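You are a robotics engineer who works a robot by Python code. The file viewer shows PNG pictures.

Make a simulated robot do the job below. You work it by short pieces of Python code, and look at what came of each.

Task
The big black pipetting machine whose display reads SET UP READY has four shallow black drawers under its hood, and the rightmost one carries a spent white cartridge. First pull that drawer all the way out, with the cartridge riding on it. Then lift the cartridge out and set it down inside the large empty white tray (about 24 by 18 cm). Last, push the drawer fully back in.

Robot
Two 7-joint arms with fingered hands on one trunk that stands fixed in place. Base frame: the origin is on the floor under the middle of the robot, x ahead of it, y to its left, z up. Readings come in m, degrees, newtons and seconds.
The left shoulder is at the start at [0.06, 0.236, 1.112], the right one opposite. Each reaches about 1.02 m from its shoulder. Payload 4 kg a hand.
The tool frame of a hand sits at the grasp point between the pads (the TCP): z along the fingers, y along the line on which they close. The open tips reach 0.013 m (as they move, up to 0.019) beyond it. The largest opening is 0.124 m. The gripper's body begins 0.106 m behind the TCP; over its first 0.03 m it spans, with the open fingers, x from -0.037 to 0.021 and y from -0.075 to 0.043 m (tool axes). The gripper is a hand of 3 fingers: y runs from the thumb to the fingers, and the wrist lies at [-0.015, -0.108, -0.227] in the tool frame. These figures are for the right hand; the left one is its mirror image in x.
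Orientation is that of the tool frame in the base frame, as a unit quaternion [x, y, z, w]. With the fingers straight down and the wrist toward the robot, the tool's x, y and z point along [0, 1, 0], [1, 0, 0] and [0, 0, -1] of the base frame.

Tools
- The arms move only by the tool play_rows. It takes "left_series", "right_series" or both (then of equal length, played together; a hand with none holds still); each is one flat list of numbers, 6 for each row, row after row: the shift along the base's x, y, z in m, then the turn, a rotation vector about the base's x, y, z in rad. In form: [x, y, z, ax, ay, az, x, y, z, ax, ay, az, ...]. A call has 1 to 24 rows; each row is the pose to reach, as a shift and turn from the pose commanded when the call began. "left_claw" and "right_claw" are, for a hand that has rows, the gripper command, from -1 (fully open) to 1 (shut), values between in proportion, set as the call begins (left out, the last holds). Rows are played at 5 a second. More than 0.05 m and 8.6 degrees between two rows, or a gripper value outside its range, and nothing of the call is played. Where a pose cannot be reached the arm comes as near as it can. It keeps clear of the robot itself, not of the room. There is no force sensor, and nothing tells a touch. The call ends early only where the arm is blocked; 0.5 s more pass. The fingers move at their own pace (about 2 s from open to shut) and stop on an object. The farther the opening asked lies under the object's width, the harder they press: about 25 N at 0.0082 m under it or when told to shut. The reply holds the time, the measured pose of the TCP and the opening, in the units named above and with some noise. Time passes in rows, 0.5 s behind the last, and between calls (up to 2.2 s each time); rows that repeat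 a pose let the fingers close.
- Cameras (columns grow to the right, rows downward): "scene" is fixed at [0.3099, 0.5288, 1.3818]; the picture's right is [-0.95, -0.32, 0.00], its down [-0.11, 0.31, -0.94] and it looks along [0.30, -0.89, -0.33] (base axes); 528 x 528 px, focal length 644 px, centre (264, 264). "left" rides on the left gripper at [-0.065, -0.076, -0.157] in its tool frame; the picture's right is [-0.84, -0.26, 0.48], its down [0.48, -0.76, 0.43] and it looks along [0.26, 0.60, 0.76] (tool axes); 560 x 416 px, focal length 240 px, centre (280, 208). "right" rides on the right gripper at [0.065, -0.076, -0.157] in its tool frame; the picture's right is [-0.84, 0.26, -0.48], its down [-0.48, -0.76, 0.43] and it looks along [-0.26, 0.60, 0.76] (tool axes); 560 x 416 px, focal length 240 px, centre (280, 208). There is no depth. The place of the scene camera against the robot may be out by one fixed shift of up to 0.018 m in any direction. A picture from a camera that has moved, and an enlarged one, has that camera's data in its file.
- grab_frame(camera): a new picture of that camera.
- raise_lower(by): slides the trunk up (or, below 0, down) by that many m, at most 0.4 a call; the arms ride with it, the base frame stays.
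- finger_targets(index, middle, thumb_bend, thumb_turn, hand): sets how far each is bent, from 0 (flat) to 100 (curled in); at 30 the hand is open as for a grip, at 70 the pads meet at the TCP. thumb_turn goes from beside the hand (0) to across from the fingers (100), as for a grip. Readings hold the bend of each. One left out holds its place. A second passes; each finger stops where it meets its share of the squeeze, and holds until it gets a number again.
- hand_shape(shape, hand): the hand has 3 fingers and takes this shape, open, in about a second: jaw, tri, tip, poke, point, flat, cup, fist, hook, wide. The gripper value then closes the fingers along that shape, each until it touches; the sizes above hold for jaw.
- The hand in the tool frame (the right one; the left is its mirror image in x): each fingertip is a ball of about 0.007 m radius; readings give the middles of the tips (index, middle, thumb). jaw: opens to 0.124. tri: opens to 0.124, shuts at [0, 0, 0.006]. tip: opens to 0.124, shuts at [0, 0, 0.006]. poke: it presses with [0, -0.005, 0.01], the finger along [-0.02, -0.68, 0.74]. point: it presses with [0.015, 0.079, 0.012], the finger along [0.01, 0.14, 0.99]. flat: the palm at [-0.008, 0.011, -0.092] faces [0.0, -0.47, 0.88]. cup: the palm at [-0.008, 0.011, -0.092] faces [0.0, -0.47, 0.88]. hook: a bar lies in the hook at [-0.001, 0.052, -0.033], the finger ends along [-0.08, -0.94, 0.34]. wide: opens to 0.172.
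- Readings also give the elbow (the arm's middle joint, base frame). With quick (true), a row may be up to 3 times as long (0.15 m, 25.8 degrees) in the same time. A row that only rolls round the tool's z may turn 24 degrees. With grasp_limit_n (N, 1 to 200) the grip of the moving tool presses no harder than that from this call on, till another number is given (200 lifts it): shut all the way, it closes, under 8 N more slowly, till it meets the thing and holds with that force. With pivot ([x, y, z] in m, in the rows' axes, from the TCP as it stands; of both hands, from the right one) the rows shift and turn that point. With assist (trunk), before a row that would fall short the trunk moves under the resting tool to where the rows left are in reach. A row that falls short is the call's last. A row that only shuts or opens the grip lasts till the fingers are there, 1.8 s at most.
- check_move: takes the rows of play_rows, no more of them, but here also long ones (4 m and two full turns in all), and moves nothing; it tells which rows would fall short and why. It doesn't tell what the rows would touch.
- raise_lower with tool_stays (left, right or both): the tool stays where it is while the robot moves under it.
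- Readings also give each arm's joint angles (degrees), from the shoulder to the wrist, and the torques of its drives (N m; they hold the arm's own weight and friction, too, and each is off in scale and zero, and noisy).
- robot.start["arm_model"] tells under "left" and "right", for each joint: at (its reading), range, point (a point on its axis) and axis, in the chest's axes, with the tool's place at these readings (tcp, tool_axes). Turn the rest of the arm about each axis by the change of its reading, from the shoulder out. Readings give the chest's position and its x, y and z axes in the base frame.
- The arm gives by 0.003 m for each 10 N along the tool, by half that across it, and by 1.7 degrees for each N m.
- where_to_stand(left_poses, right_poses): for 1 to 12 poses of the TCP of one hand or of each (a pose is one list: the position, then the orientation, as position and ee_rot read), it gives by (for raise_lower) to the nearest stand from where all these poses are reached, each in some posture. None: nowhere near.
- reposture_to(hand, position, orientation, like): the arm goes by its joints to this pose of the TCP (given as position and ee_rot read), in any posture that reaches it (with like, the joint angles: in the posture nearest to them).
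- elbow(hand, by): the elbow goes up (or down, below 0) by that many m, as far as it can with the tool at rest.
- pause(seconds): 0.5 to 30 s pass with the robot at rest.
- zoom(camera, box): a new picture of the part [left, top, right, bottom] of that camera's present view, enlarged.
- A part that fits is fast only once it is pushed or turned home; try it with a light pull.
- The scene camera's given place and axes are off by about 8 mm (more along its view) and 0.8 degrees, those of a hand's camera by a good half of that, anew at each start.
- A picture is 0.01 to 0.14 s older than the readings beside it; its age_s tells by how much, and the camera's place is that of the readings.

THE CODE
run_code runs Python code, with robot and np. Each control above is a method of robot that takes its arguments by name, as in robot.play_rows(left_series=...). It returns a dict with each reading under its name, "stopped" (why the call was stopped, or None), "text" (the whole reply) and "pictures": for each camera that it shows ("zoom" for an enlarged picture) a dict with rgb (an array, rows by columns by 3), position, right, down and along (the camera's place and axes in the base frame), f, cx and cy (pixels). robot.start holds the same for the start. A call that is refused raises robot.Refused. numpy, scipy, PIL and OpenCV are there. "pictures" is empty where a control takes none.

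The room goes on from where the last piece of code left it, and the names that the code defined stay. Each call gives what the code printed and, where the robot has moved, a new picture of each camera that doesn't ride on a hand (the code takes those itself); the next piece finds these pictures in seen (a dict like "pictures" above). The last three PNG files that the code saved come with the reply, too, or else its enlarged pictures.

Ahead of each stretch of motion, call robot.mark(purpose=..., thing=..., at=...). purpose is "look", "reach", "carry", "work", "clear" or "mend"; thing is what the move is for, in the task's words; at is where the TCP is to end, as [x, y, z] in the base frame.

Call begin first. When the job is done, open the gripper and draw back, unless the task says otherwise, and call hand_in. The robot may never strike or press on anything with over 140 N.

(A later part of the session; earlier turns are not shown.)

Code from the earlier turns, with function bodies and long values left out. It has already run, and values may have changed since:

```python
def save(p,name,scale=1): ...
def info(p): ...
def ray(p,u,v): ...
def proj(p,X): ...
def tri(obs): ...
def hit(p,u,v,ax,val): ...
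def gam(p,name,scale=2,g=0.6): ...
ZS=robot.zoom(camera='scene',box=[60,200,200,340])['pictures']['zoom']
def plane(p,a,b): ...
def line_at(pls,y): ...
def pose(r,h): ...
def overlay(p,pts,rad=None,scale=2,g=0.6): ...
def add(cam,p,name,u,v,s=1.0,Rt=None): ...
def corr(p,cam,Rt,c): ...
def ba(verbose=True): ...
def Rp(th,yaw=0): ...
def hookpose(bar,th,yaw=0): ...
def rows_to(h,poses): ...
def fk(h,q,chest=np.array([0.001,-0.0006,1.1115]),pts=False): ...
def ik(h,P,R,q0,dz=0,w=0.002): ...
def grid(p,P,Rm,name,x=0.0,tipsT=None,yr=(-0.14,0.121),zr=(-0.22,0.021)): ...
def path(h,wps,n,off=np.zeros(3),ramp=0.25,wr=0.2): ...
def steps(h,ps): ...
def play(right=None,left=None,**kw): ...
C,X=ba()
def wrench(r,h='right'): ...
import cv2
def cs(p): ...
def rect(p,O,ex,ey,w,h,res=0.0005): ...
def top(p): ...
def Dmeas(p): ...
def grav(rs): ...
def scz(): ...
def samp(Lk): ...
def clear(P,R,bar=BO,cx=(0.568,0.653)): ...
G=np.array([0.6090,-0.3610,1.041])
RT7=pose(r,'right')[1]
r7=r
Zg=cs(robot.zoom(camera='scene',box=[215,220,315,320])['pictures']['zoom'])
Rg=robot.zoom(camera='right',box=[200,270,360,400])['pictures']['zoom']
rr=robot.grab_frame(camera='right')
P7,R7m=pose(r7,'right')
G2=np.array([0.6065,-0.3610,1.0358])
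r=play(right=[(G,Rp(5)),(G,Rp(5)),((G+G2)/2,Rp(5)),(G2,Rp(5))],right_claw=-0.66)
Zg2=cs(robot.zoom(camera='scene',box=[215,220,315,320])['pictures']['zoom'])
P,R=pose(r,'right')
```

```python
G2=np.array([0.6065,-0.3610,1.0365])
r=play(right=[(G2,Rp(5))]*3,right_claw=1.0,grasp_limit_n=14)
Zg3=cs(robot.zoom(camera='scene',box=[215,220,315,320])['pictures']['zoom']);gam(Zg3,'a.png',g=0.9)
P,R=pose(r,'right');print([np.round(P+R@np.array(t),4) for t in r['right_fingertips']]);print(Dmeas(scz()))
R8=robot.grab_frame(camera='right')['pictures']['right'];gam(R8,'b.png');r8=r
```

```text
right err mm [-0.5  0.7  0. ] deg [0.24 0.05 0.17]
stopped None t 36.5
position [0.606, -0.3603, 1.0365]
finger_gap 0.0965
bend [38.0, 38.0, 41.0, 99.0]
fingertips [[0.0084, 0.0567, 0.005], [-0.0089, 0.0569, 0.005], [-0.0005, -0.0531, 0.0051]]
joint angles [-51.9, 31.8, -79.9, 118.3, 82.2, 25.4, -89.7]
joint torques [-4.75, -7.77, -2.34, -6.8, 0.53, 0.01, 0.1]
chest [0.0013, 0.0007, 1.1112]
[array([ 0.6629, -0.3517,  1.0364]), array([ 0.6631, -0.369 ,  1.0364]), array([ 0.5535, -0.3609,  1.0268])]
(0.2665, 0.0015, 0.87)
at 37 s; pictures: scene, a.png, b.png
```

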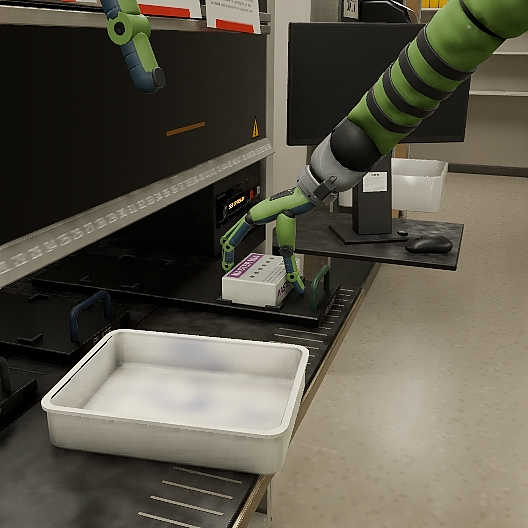

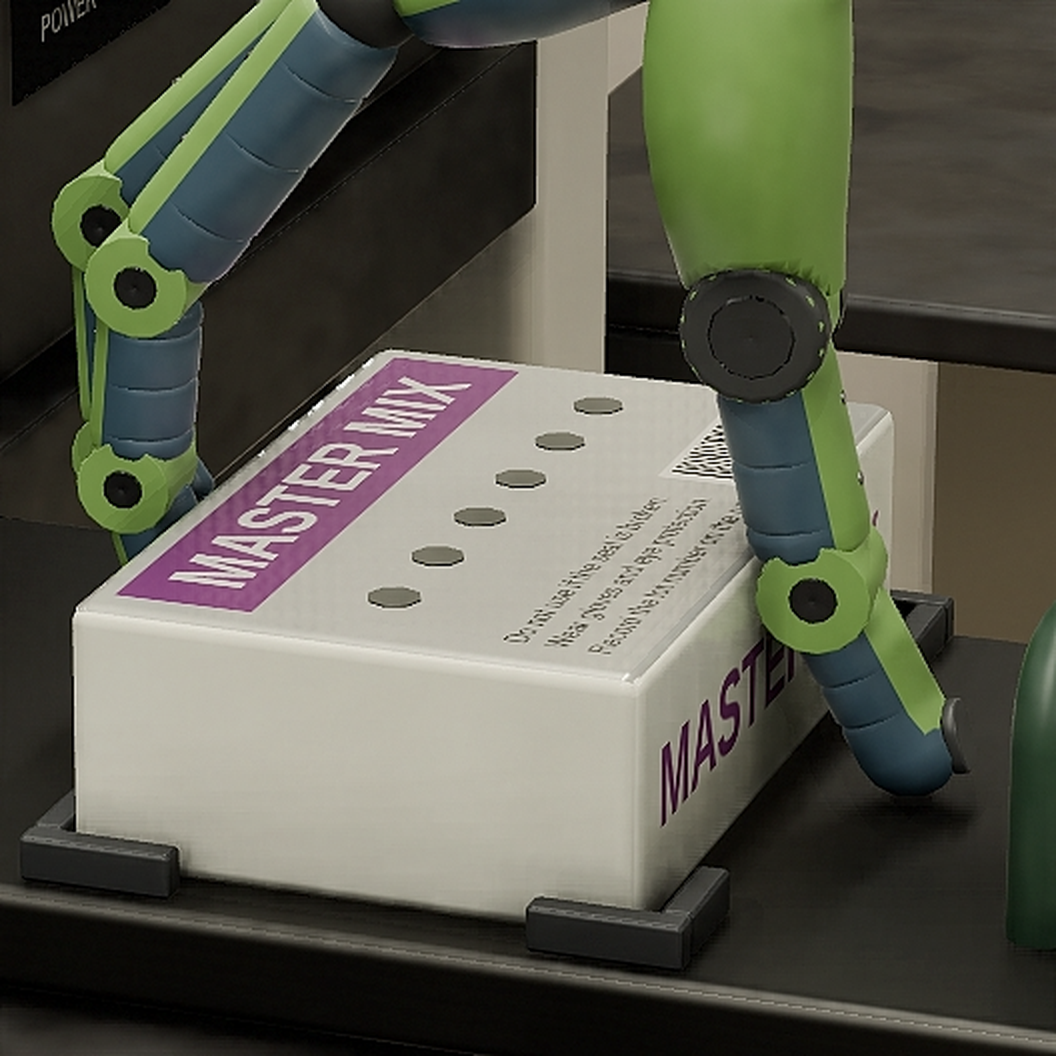

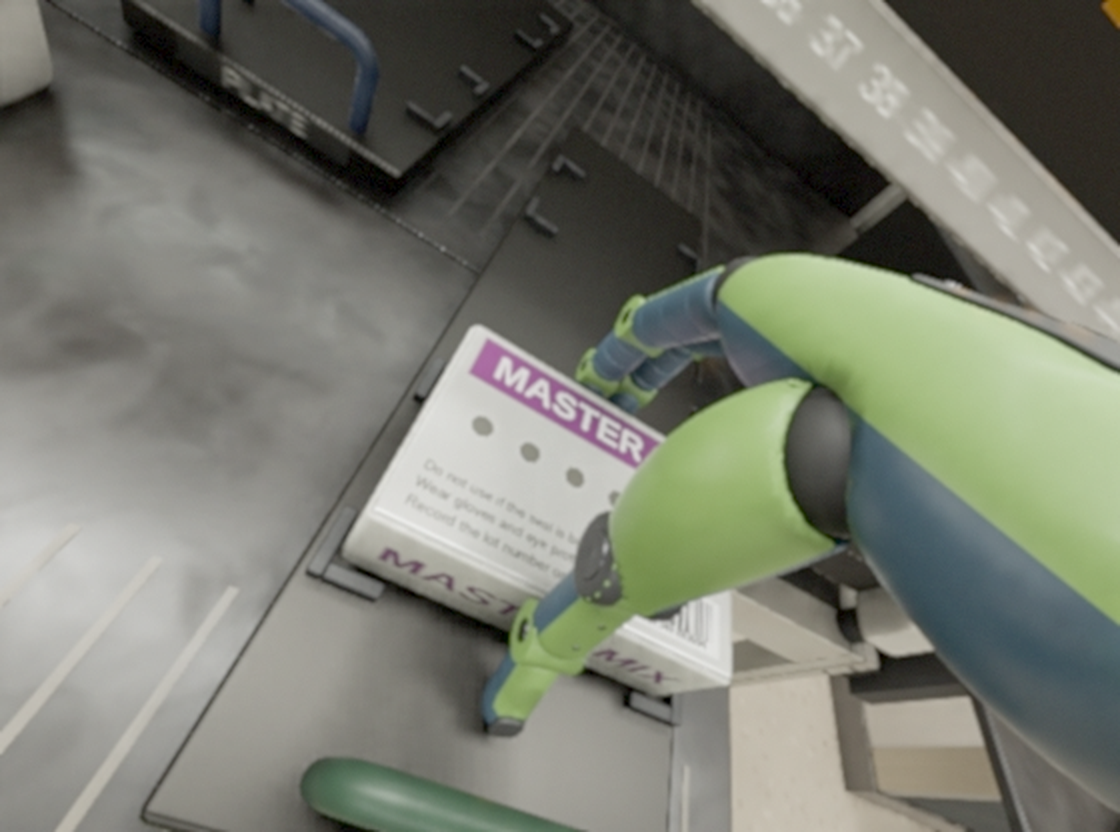

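```python
TR=np.array([0.590,-0.024])
robot.mark(purpose='carry',thing='spent white cartridge to the white tray',at=[0.583,-0.026,1.022])
pl=[(G2+[-0.003,0,0.0005],Rp(5)),(G2+[-0.005,0,0.002],Rp(5)),(G2+[-0.005,0,0.008],Rp(5)),(G2+[-0.005,0,0.018],Rp(5)),(G2+[-0.005,0,0.032],Rp(5)),(G2+[-0.005,0.001,0.046],Rp(5)),(G2+[-0.005,0.003,0.056],Rp(5)),(G2+[-0.005,0.005,0.060],Rp(5))]
r=play(right=pl)
Zg4=cs(robot.zoom(camera='scene',box=[205,180,335,330])['pictures']['zoom']);gam(Zg4,'a.png',g=0.9)
R9=robot.grab_frame(camera='right')['pictures']['right'];gam(R9,'b.png');r9=r
```

```text
right err mm [0.1 2.1 0.5] deg [0.16 0.14 0.09]
stopped None t 38.7
position [0.6016, -0.3539, 1.097]
finger_gap 0.0959
bend [38.0, 38.0, 42.0, 99.0]
fingertips [[0.0084, 0.0567, 0.005], [-0.0089, 0.0569, 0.005], [-0.0006, -0.0541, 0.0042]]
joint angles [-62.4, 34.2, -92.4, 115.2, 69.4, 31.9, -74.3]
joint torques [-5.72, -5.93, -4.02, -8.59, 0.6, -0.12, 0.14]
chest [0.0017, 0.0007, 1.1112]
at 39 s; pictures: scene, a.png, b.png
```

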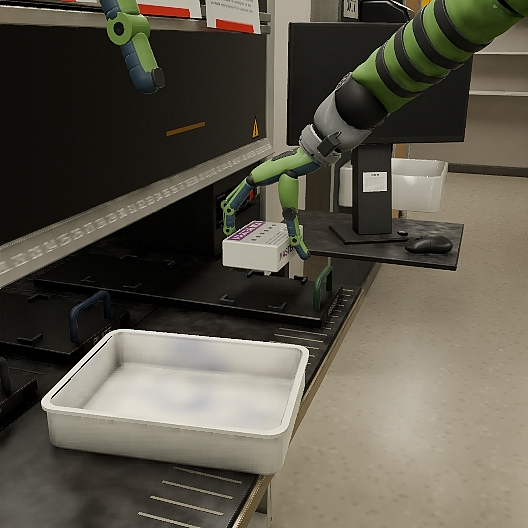

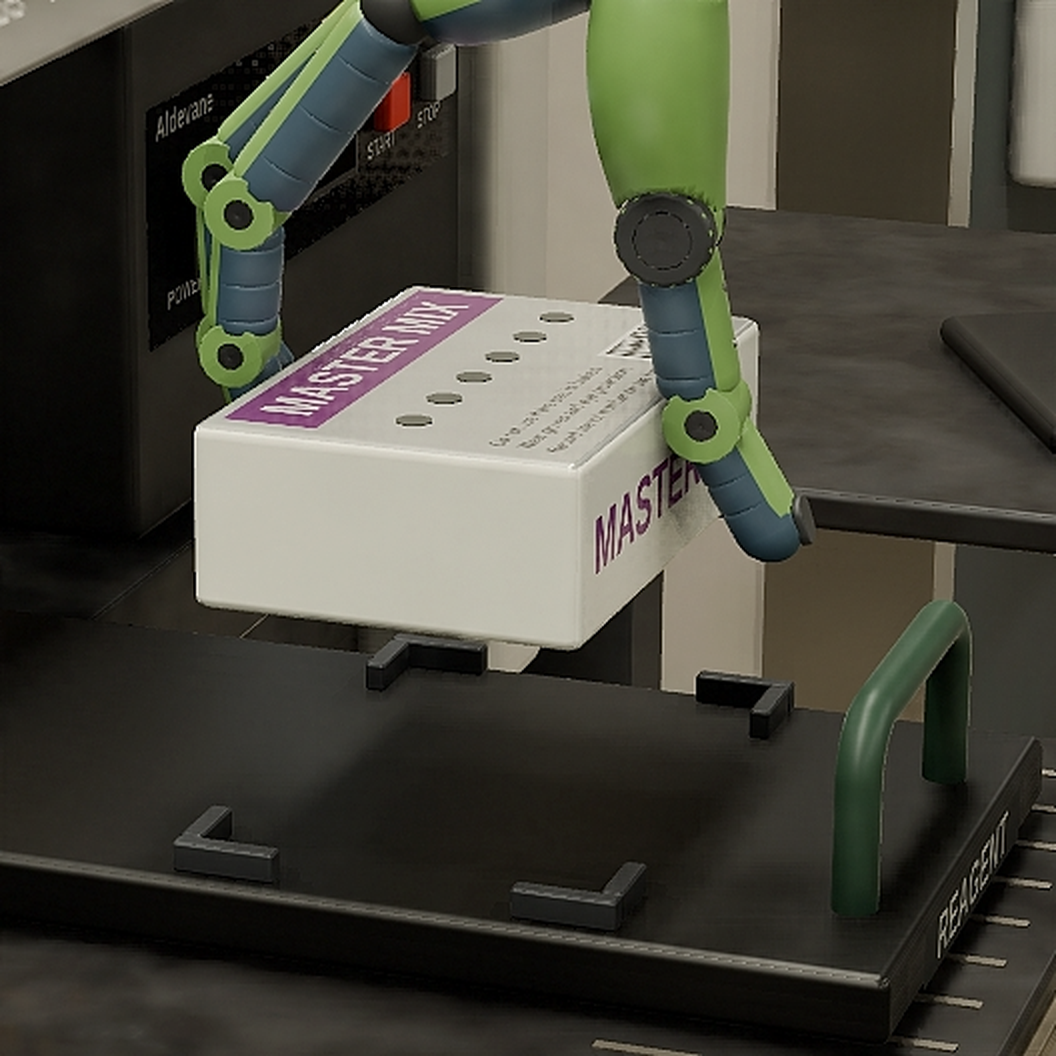

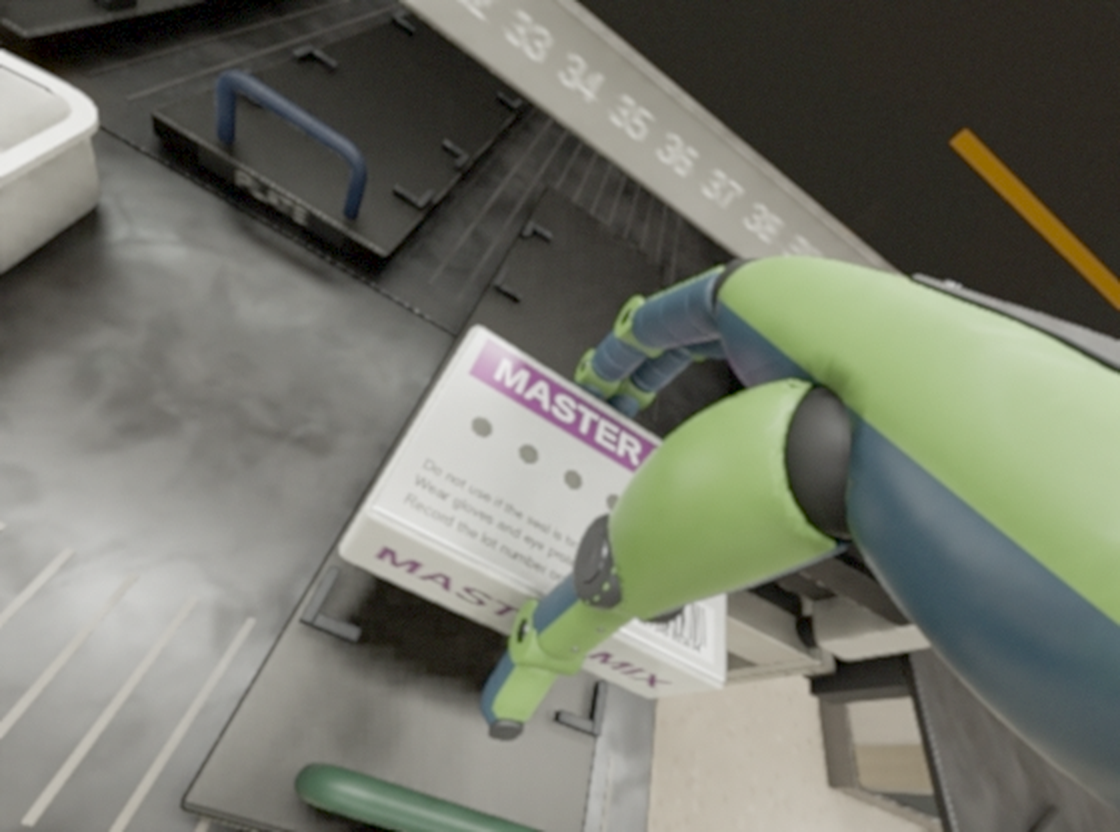

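```python
PT=np.array([0.5825,-0.0275,1.0200])
wp=[([0.597,-0.25,1.110],Rp(5,2)),([0.587,-0.09,1.110],Rp(5,6)),(PT+[0,-0.004,0.072],Rp(5,7.3)),(PT+[0,0,0.04],Rp(5,7.3)),(PT+[0,0,0.006],Rp(5,7.3))]
pc=path('right',wp,21,ramp=0.3)+[(PT+[0,0,0.003],Rp(5,7.3)),(PT,Rp(5,7.3))]
for P,R in pc: print(np.round(P,4))
chk=robot.check_move(right_series=rows_to('right',pc))['text'];print(steps('right',pc),chk)
if chk.startswith('every'):
    r=play(right=pc)
    Zt=cs(robot.zoom(camera='scene',box=[30,230,320,500])['pictures']['zoom']);gam(Zt,'a.png',g=1.2)
    R10=robot.grab_frame(camera='right')['pictures']['right'];gam(R10,'b.png',g=1.0);r10=r
    Lz2=robot.zoom(camera='left',box=[380,150,560,350])['pictures']['zoom'];gam(Lz2,'c.png',g=1.4)
```

```text
[ 0.6013 -0.3506  1.0975]
[ 0.601  -0.3414  1.0991]
[ 0.6005 -0.3284  1.1015]
[ 0.5998 -0.3116  1.1043]
[ 0.5989 -0.2911  1.1072]
[ 0.5978 -0.2673  1.1095]
[ 0.5967 -0.2435  1.11  ]
[ 0.5954 -0.2195  1.11  ]
[ 0.594  -0.1953  1.11  ]
[ 0.5925 -0.1712  1.11  ]
[ 0.5909 -0.1471  1.11  ]
[ 0.5893 -0.1233  1.11  ]
[ 0.5877 -0.0996  1.11  ]
[ 0.5858 -0.0745  1.1088]
[ 0.5836 -0.0469  1.1021]
[ 0.5825 -0.0314  1.0917]
[ 0.5825 -0.0281  1.072 ]
[ 0.5825 -0.0275  1.0539]
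[ 0.5825 -0.0275  1.0408]
[ 0.5825 -0.0275  1.0315]
[ 0.5825 -0.0275  1.026 ]
[ 0.5825 -0.0275  1.023 ]
[ 0.5825 -0.0275  1.02  ]
(np.float64(0.02853761045224264), np.float64(0.64080114663291)) every row is in reach
right fingertips at the last pose, as now bent (base frame): [[0.638, -0.011, 1.02], [0.64, -0.028, 1.02], [0.529, -0.034, 1.012]]
right err mm [-1.3  2.1  4.5] deg [-0.03 -0.44 -0.32]
stopped None t 43.7
position [0.5812, -0.0254, 1.0245]
finger_gap 0.0957
bend [38.0, 38.0, 41.0, 99.0]
fingertips [[0.0084, 0.0567, 0.005], [-0.0089, 0.0575, 0.0042], [0.0, -0.0483, 0.0072]]
joint angles [-83.9, 57.2, -76.7, 120.3, 88.5, 22.2, -59.6]
joint torques [-2.23, -12.75, -4.91, -4.31, 0.0, -0.07, 0.06]
chest [-0.0, 0.0018, 1.1128]
at 44 s; pictures: scene, a.png, b.png, c.png
```

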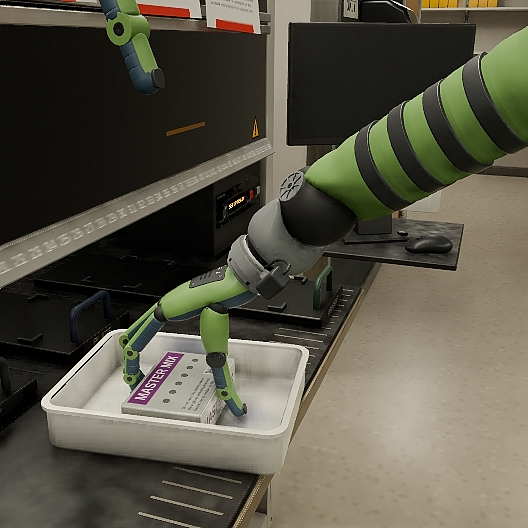

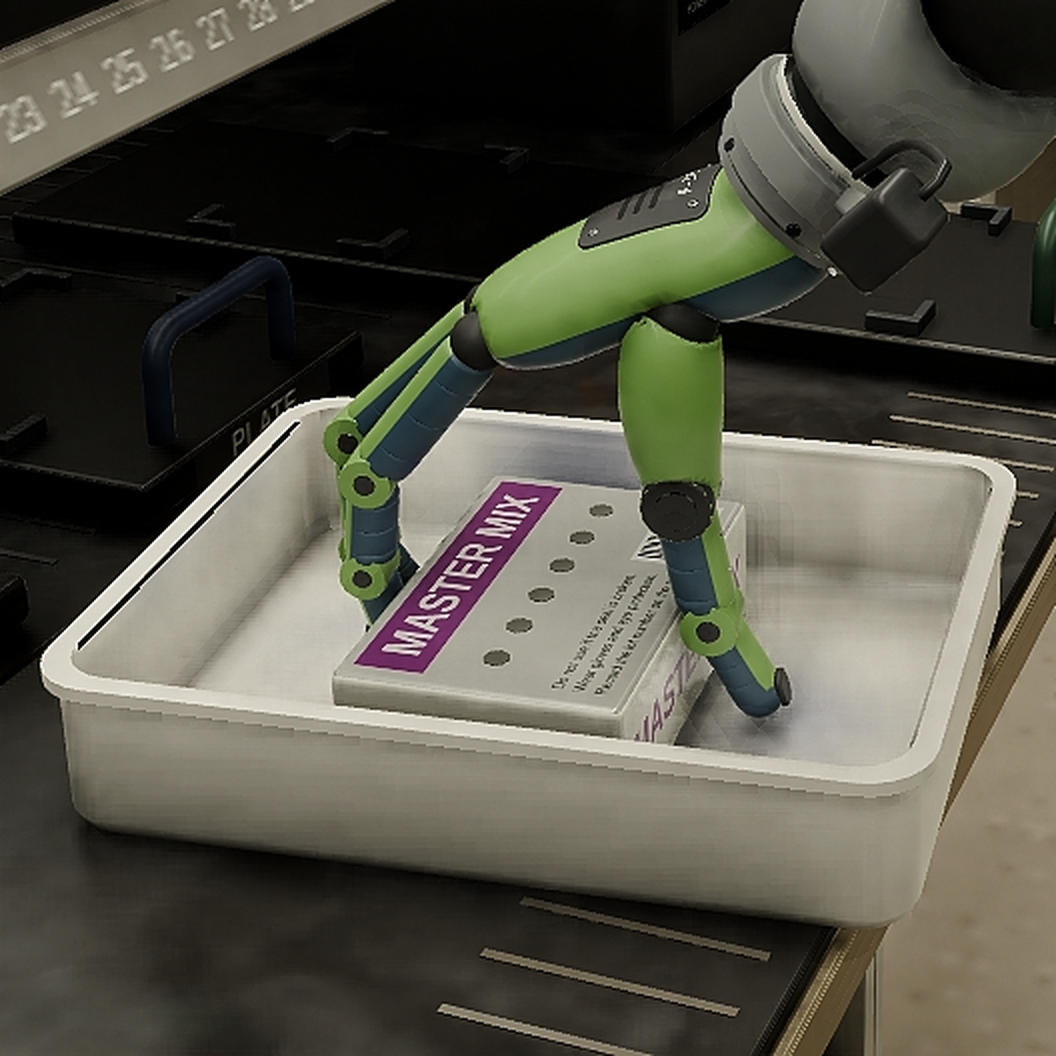

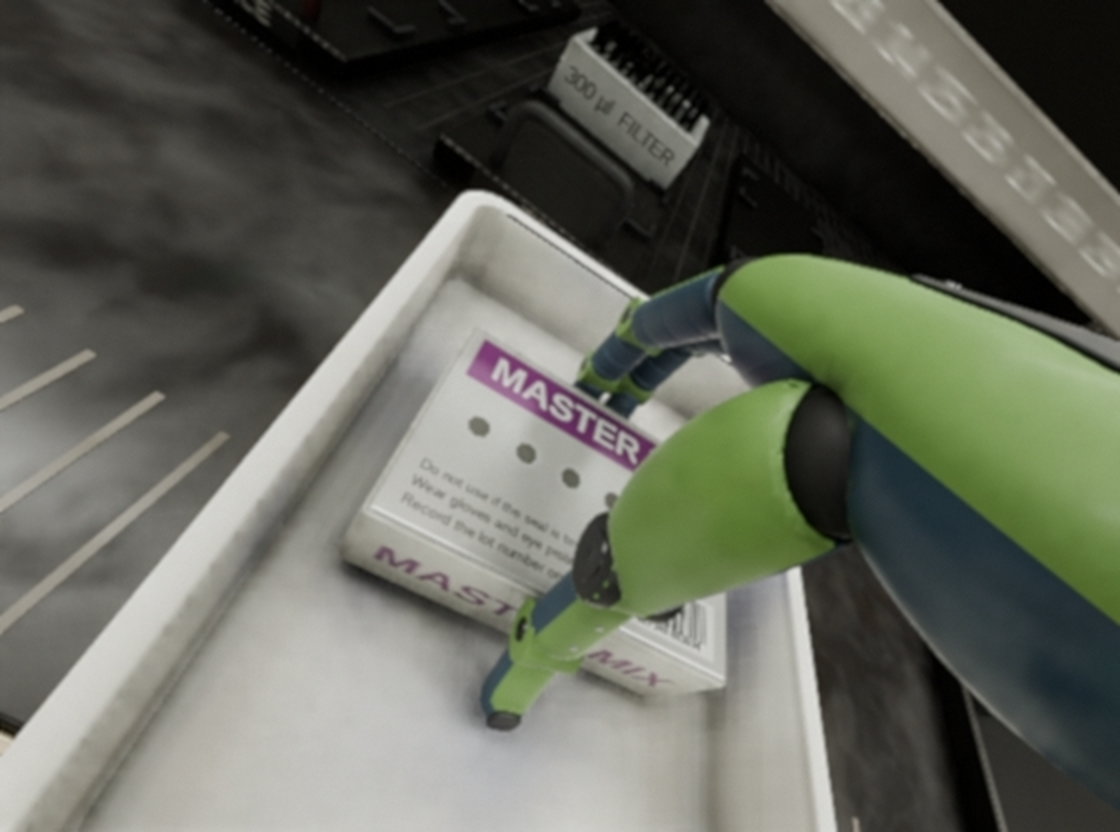

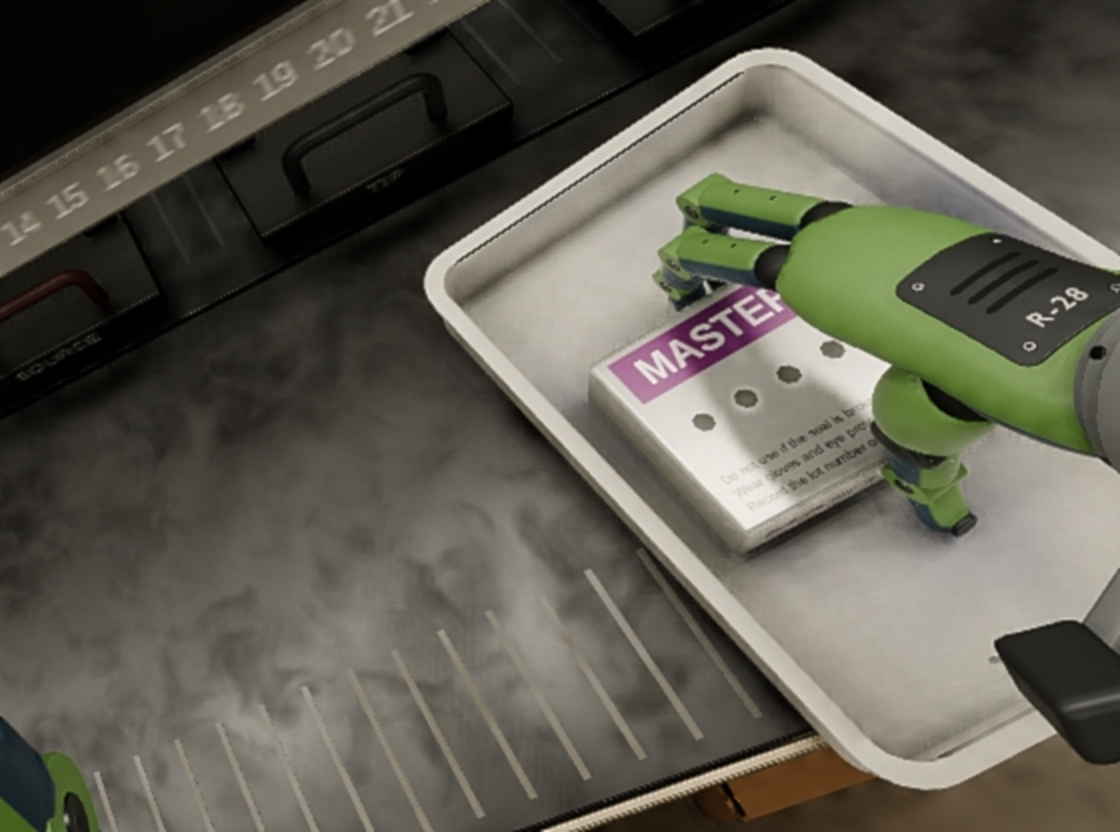

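```python
Rr=Rp(5,7.3)
up=PT+[0.001,0,0.082]
robot.mark(purpose='clear',thing='spent white cartridge in the white tray',at=[float(v) for v in up])
pl=[(PT+[0,0,0.004],Rr),(PT+[0,0,0.0045],Rr),(PT+[0.001,0,0.005],Rr),(PT+[0.001,0,0.009],Rr),(PT+[0.001,0,0.022],Rr),(PT+[0.001,0,0.043],Rr),(PT+[0.001,-0.002,0.065],Rr),(up+[-0.002,-0.008,0],Rr)]
r=play(right=pl,right_claw=-1.0)
Zt2=cs(robot.zoom(camera='scene',box=[30,230,320,500])['pictures']['zoom']);gam(Zt2,'a.png',g=1.2)
z=scz();gam(z,'b.png')
```

```text
right err mm [-2.7  0.2 -0.9] deg [-0.13 -0.2  -0.25]
stopped None t 46.7
position [0.5788, -0.0353, 1.1011]
finger_gap 0.1202
bend [30.0, 30.0, 32.0, 98.0]
fingertips [[0.0081, 0.0685, 0.0055], [-0.0082, 0.0691, 0.0043], [-0.0001, -0.0689, 0.002]]
joint angles [-89.4, 57.7, -88.4, 115.9, 70.6, 32.1, -43.2]
joint torques [-3.48, -13.52, -7.15, -7.13, 0.43, -0.53, 0.09]
chest [0.0005, 0.0018, 1.1125]
at 47 s; pictures: scene, a.png, b.png
```

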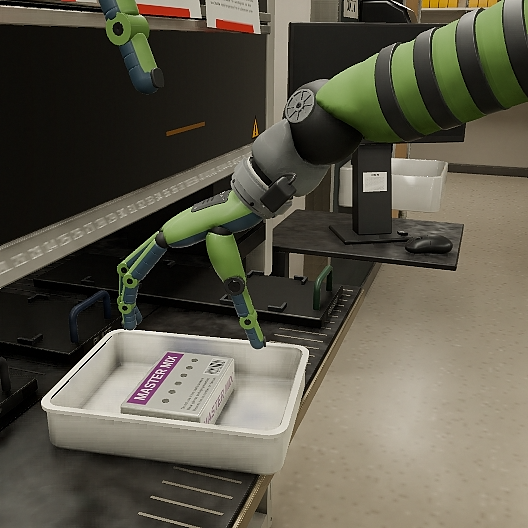

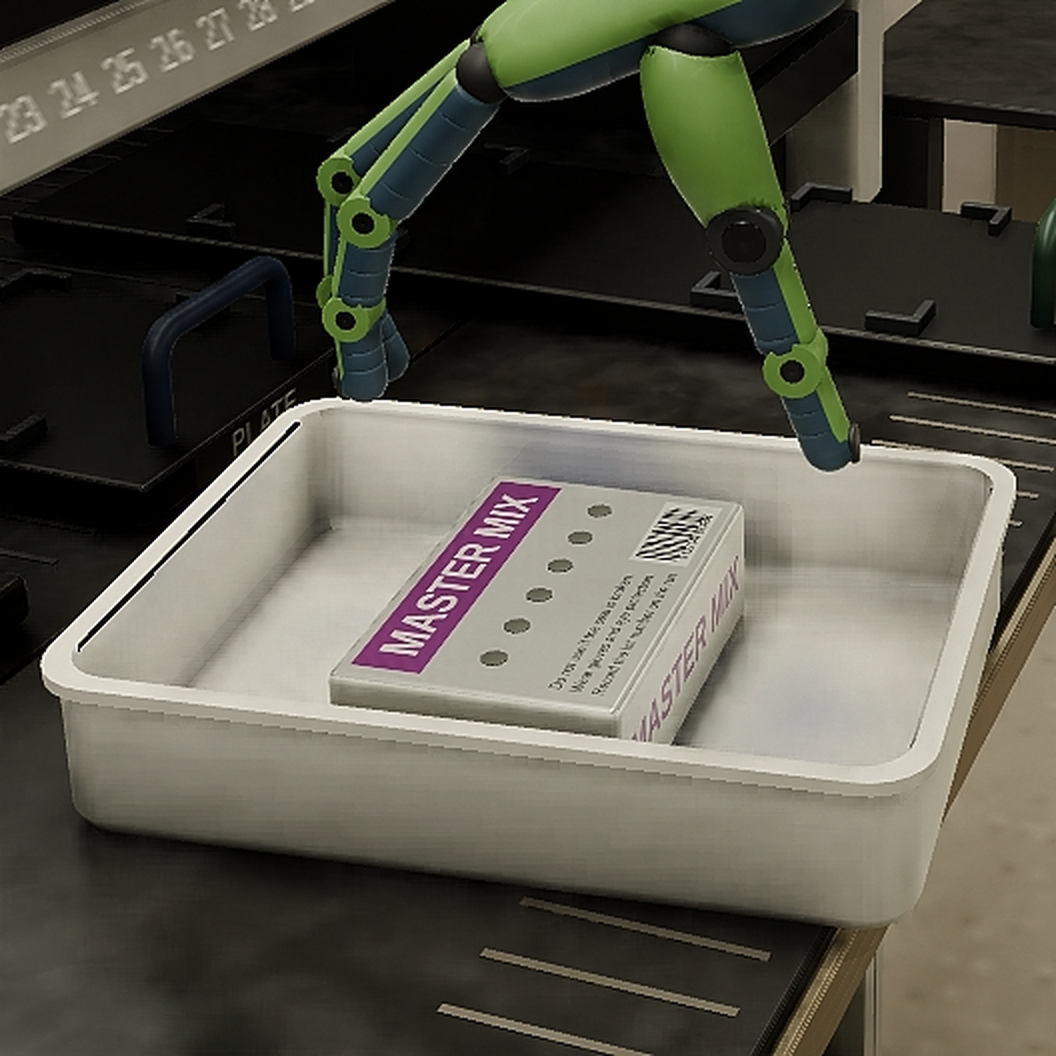

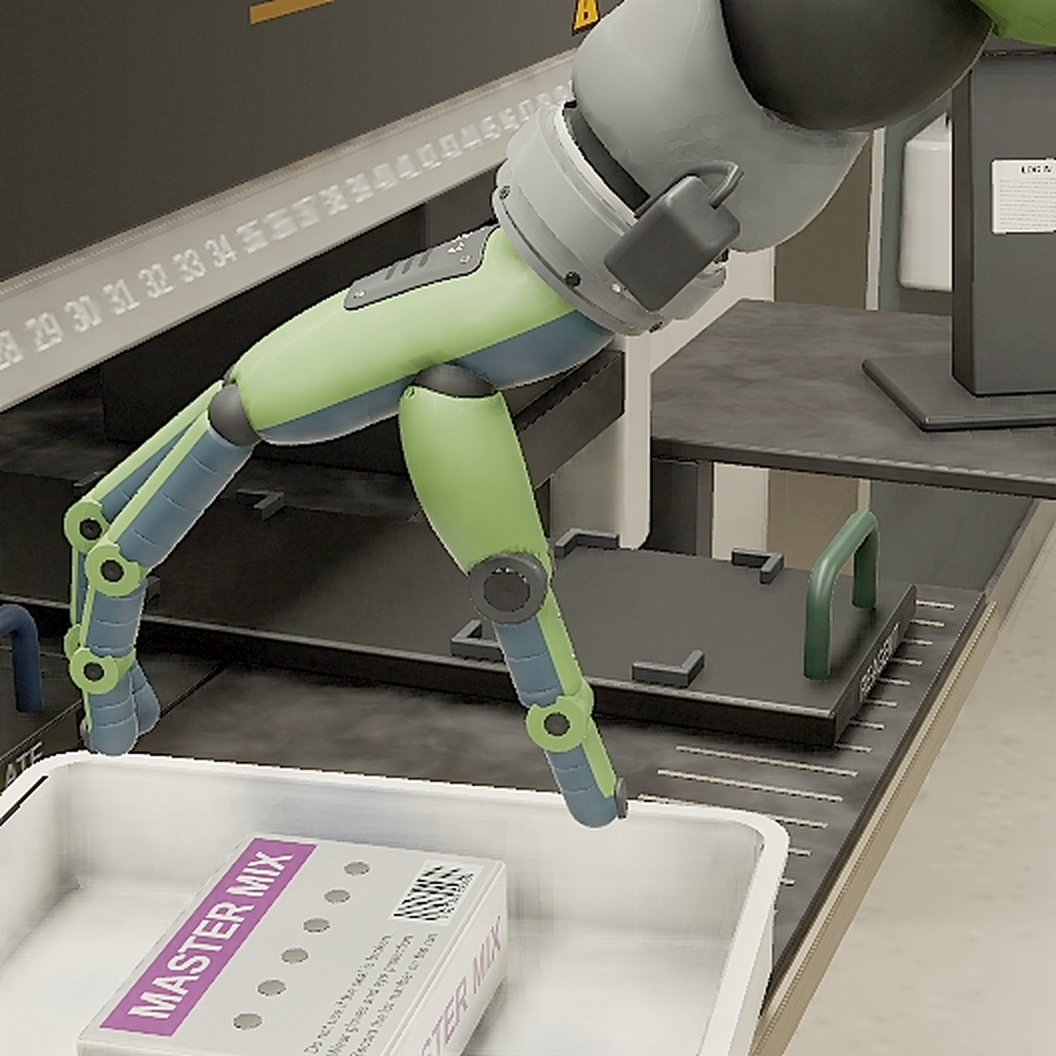

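```python
PP=np.array([0.458,-0.3625,1.050])
wp=[([0.53,-0.15,1.108],Rp(6,4)),([0.468,-0.30,1.09],Rp(8,1)),(PP,Rp(8,0))]
pq=path('right',wp,15,ramp=0.3)
for P,R in pq: print(np.round(P,3))
chk=robot.check_move(right_series=rows_to('right',pq+[([0.55,-0.3625,1.045],Rp(18)),([0.65,-0.3625,1.04],Rp(28)),([0.76,-0.3625,1.036],Rp(32))]))['text'];print(steps('right',pq),chk)
if chk.startswith('every'):
    robot.mark(purpose='reach',thing='handle of the rightmost drawer',at=[float(v) for v in PP])
    r=play(right=pq,right_claw=0.95)
    Zp=cs(robot.zoom(camera='scene',box=[290,205,420,335])['pictures']['zoom'])
    grid(Zp,*pose(r,'right'),'a.png',x=0.008,tipsT=r['right_fingertips'],yr=(-0.08,0.101))
    R11=robot.grab_frame(camera='right')['pictures']['right'];gam(R11,'b.png')
```

```text
[ 0.578 -0.043  1.103]
[ 0.572 -0.056  1.104]
[ 0.563 -0.076  1.106]
[ 0.551 -0.102  1.107]
[ 0.538 -0.131  1.108]
[ 0.526 -0.159  1.108]
[ 0.513 -0.188  1.107]
[ 0.499 -0.217  1.104]
[ 0.486 -0.245  1.1  ]
[ 0.475 -0.274  1.096]
[ 0.468 -0.301  1.09 ]
[ 0.463 -0.326  1.079]
[ 0.46  -0.344  1.065]
[ 0.459 -0.356  1.055]
[ 0.458 -0.362  1.05 ]
(np.float64(0.032100568997816215), np.float64(0.8110268350606359)) every row is in reach
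right fingertips at the last pose, as now bent (base frame): [[0.82, -0.353, 1.069], [0.82, -0.37, 1.069], [0.702, -0.361, 0.998]]
right err mm [-1.3  1.3  0.3] deg [ 0.09  0.13 -0.08]
stopped None t 51.1
position [0.4567, -0.3612, 1.0503]
finger_gap 0.0149
bend [69.0, 69.0, 61.0, 100.0]
fingertips [[0.0078, 0.0096, 0.0046], [-0.0098, 0.0092, 0.0052], [0.0001, -0.0215, 0.0081]]
joint angles [-100.0, 20.8, -127.3, 141.4, 88.1, 18.4, -109.2]
joint torques [-2.79, 4.7, -0.04, -6.82, 0.31, 0.43, 0.11]
chest [0.0, -0.0004, 1.1116]
at 52 s; pictures: scene, a.png, b.png
```

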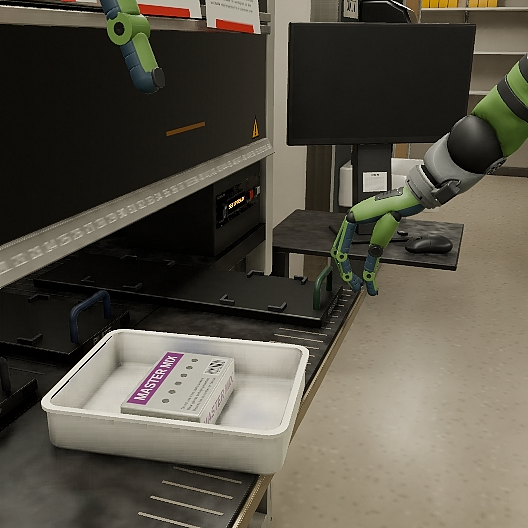

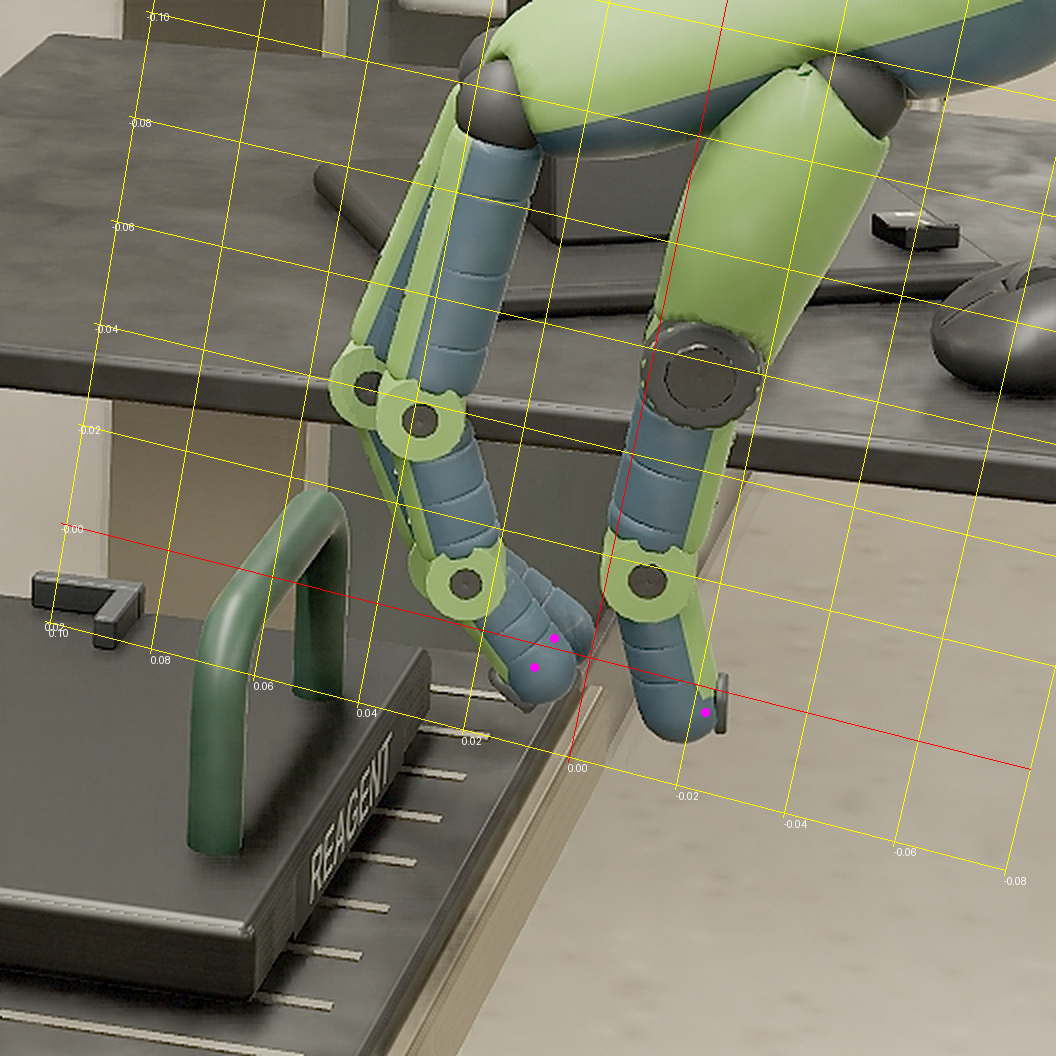

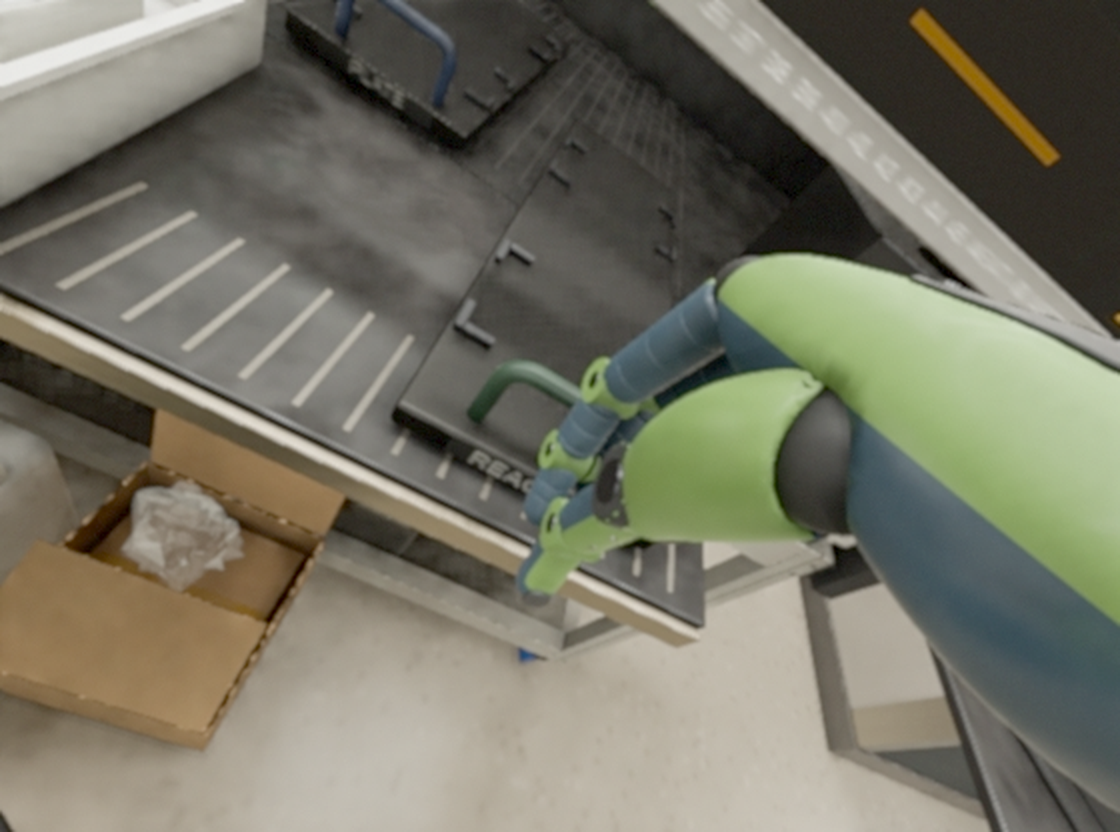

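```python
PB=np.array([0,0.040,-0.0005])
def pushpose(x,th,dz=0): R=Rp(th);return np.array([x,-0.3615,1.059+dz])-R@PB,R
wp=[pushpose(0.520,10,-0.003),pushpose(0.60,21,-0.002),pushpose(0.69,32,-0.001),pushpose(0.75,34,0),pushpose(0.786,34,0)]
pp=path('right',wp,22,off=PB,ramp=0.33)+[pushpose(0.7895,34),pushpose(0.792,34)]
for P,R in pp: print(np.round(P+R@PB,4),np.round((P+R@[0,-0.02,0.008])[2]-0.007,4),np.round(P+R@[0,0.04,-0.107],3))
chk=robot.check_move(right_series=rows_to('right',pp))['text'];print(steps('right',pp),chk)
if chk.startswith('every'):
    robot.mark(purpose='work',thing='rightmost drawer, push fully in',at=[float(v) for v in pp[-1][0]])
    r=play(right=pp)
    ZS2=robot.zoom(camera='scene',box=[60,200,200,340])['pictures']['zoom'];gam(ZS2,'a.png')
    R12=robot.grab_frame(camera='right')['pictures']['right'];gam(R12,'b.png')
```

```text
[ 0.5013 -0.3623  1.056 ] 1.032 [ 0.486 -0.362  1.161]
[ 0.5074 -0.3619  1.056 ] 1.0314 [ 0.491 -0.362  1.161]
[ 0.5159 -0.3616  1.056 ] 1.0306 [ 0.498 -0.362  1.161]
[ 0.5268 -0.3615  1.056 ] 1.0295 [ 0.507 -0.362  1.161]
[ 0.5401 -0.3615  1.0561] 1.0279 [ 0.517 -0.362  1.16 ]
[ 0.5557 -0.3615  1.0563] 1.026 [ 0.529 -0.362  1.159]
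[ 0.5729 -0.3615  1.0566] 1.0238 [ 0.541 -0.362  1.158]
[ 0.5901 -0.3615  1.0569] 1.0217 [ 0.554 -0.362  1.157]
[ 0.6073 -0.3615  1.0571] 1.0197 [ 0.567 -0.362  1.156]
[ 0.6245 -0.3615  1.0573] 1.0177 [ 0.58  -0.362  1.154]
[ 0.6418 -0.3615  1.0574] 1.0157 [ 0.594 -0.362  1.152]
[ 0.659  -0.3615  1.0576] 1.0139 [ 0.607 -0.362  1.151]
[ 0.6762 -0.3615  1.0578] 1.0126 [ 0.621 -0.362  1.149]
[ 0.6934 -0.3615  1.0581] 1.0119 [ 0.637 -0.362  1.148]
[ 0.7106 -0.3615  1.0584] 1.0116 [ 0.653 -0.362  1.148]
[ 0.7278 -0.3615  1.0588] 1.0114 [ 0.669 -0.362  1.147]
[ 0.7434 -0.3615  1.059 ] 1.0114 [ 0.684 -0.362  1.147]
[ 0.7567 -0.3615  1.059 ] 1.0114 [ 0.697 -0.362  1.147]
[ 0.7676 -0.3615  1.059 ] 1.0114 [ 0.708 -0.362  1.147]
[ 0.7761 -0.3615  1.059 ] 1.0114 [ 0.717 -0.362  1.147]
[ 0.7822 -0.3615  1.059 ] 1.0114 [ 0.723 -0.362  1.147]
[ 0.786  -0.3615  1.059 ] 1.0114 [ 0.726 -0.362  1.147]
[ 0.7895 -0.3615  1.059 ] 1.0114 [ 0.73  -0.362  1.147]
[ 0.792  -0.3615  1.059 ] 1.0114 [ 0.732 -0.362  1.147]
(np.float64(0.01804111795071278), np.float64(2.555045447200627)) every row is in reach
right fingertips at the last pose, as now bent (base frame): [[0.769, -0.352, 1.037], [0.769, -0.369, 1.037], [0.751, -0.36, 1.022]]
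right err mm [-3.   0.8  2.2] deg [ 0.02 -0.28 -0.33]
stopped None t 56.8
position [0.7561, -0.3607, 1.0384]
finger_gap 0.0043
bend [69.0, 71.0, 68.0, 100.0]
fingertips [[0.0078, 0.0096, 0.0046], [-0.0088, 0.0046, 0.0028], [0.0001, -0.0089, 0.0077]]
joint angles [-34.3, 44.3, -65.0, 110.9, 146.1, 44.3, -139.4]
joint torques [-8.24, -13.99, -2.64, -7.86, 0.62, 0.93, 0.15]
chest [0.0001, -0.0003, 1.1118]
at 57 s; pictures: scene, a.png, b.png
```

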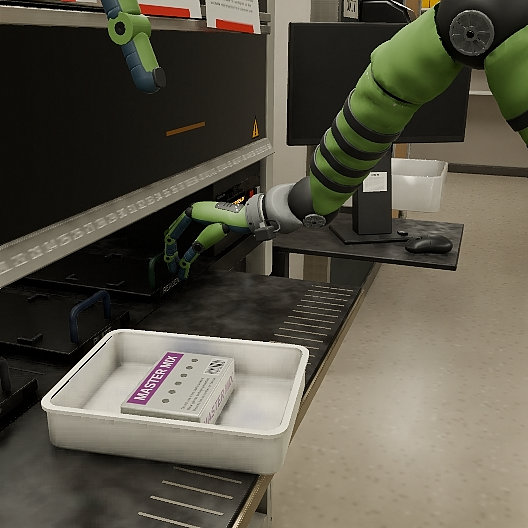

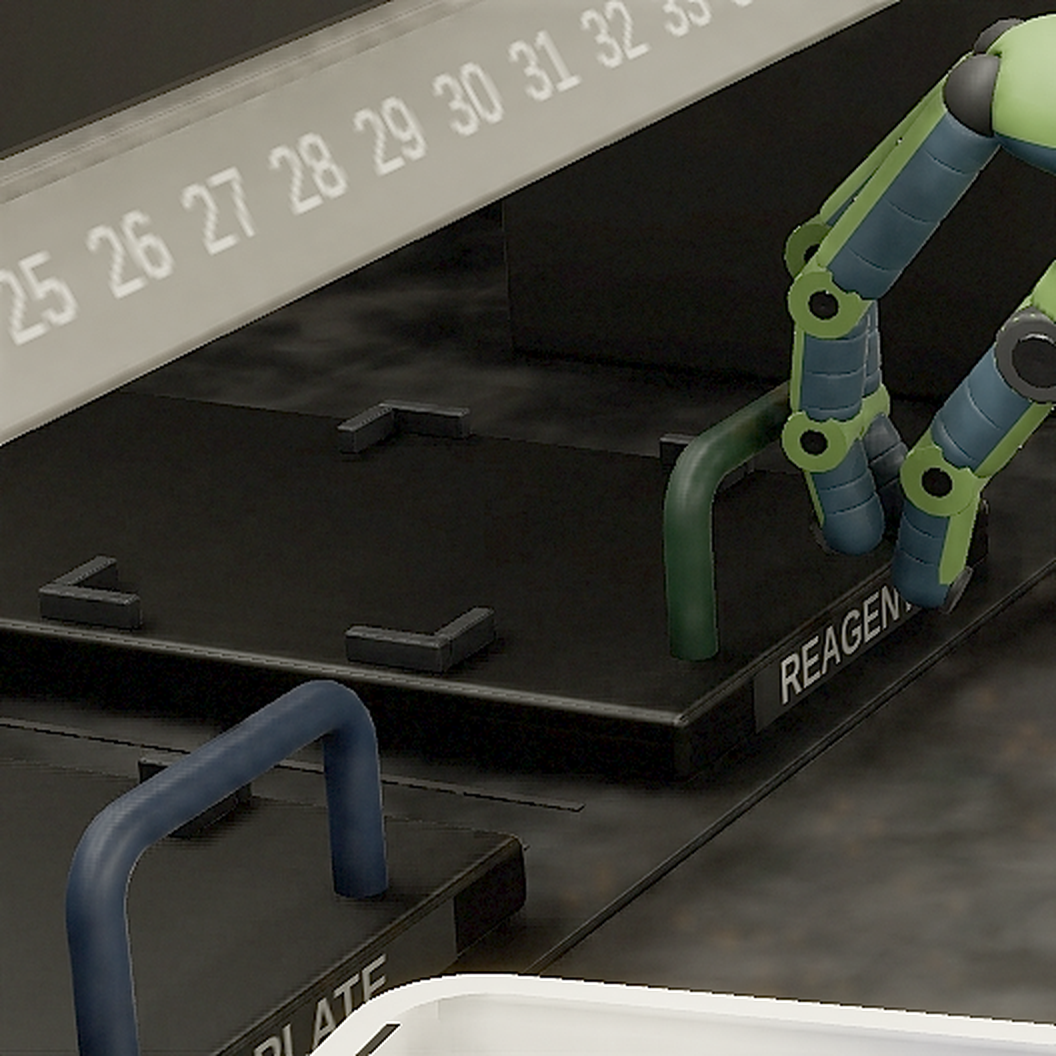

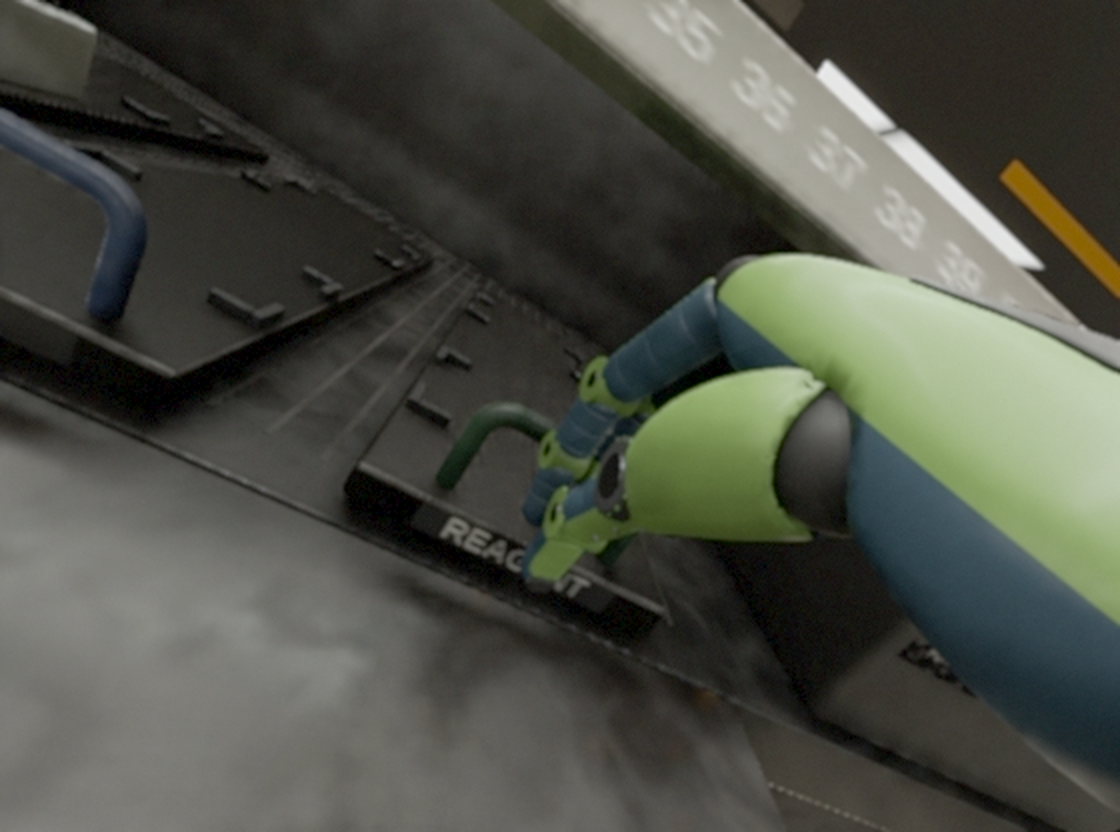

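```python
END=np.array([0.55,-0.38,1.18])
robot.mark(purpose='clear',thing='rightmost drawer',at=[float(v) for v in END])
p1=path('right',[([0.69,-0.3615,1.048],Rp(33))],4,ramp=0.3)
r=play(right=p1)
p2=path('right',[([0.62,-0.368,1.10],Rp(29)),(END,Rp(24))],10,ramp=0.3)
chk=robot.check_move(right_series=rows_to('right',p2))['text'];print(chk)
if chk.startswith('every'): r=play(right=p2,right_claw=-1.0)
ZS3=robot.zoom(camera='scene',box=[60,200,200,340])['pictures']['zoom'];gam(ZS3,'a.png')
def shift(a,b,box):
    x0,y0,x1,y1=box;t=a['rgb'][y0:y1,x0:x1].astype(np.uint8)
    m=cv2.matchTemplate(b['rgb'].astype(np.uint8),t,cv2.TM_CCOEFF_NORMED);_,mx,_,loc=cv2.minMaxLoc(m);return loc[0]-x0,loc[1]-y0,round(mx,2)
print('drawer label shift px',shift(ZS,ZS3,(330,275,480,380)),'plate drawer',shift(ZS,ZS3,(30,335,200,470)),'tray rim',shift(ZS,ZS3,(150,475,400,525)))
Zt3=robot.zoom(camera='scene',box=[30,230,320,500])['pictures']['zoom'];gam(Zt3,'b.png',g=1.0)
Lf=robot.grab_frame(camera='left')['pictures']['left'];gam(Lf,'c.png',g=0.8)
```

```text
right err mm [1.  0.2 0.7] deg [ 0.15  0.07 -0.21]
stopped None t 58.1
position [0.691, -0.3613, 1.0487]
finger_gap 0.0049
bend [69.0, 69.0, 68.0, 100.0]
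fingertips [[0.0078, 0.0096, 0.0046], [-0.0092, 0.0092, 0.0047], [0.0001, -0.0089, 0.0077]]
joint angles [-41.3, 36.9, -70.5, 121.8, 144.3, 45.3, -144.2]
joint torques [-6.73, -12.05, -3.61, -6.37, 0.48, 0.84, 0.16]
chest [0.0024, 0.0001, 1.1113]
every row is in reach
right fingertips at the last pose, as now bent (base frame): [[0.56, -0.37, 1.179], [0.56, -0.387, 1.179], [0.544, -0.378, 1.169]]
right err mm [-1.9  1.9  0.1] deg [0.08 0.25 0.02]
stopped None t 60.6
position [0.5481, -0.3781, 1.1801]
finger_gap 0.121
bend [30.0, 30.0, 32.0, 98.0]
fingertips [[0.0085, 0.0695, 0.0048], [-0.0097, 0.0688, 0.005], [0.0, -0.0693, 0.0014]]
joint angles [-100.2, 24.2, -128.2, 127.7, 90.5, 25.8, -104.3]
joint torques [-2.13, 4.6, -0.38, -8.78, 0.51, 0.26, 0.16]
chest [0.0015, -0.0001, 1.1108]
drawer label shift px (0, 0, 0.99) plate drawer (0, 0, 0.98) tray rim (0, 0, 1.0)
at 61 s; pictures: scene, a.png, b.png, c.png
```

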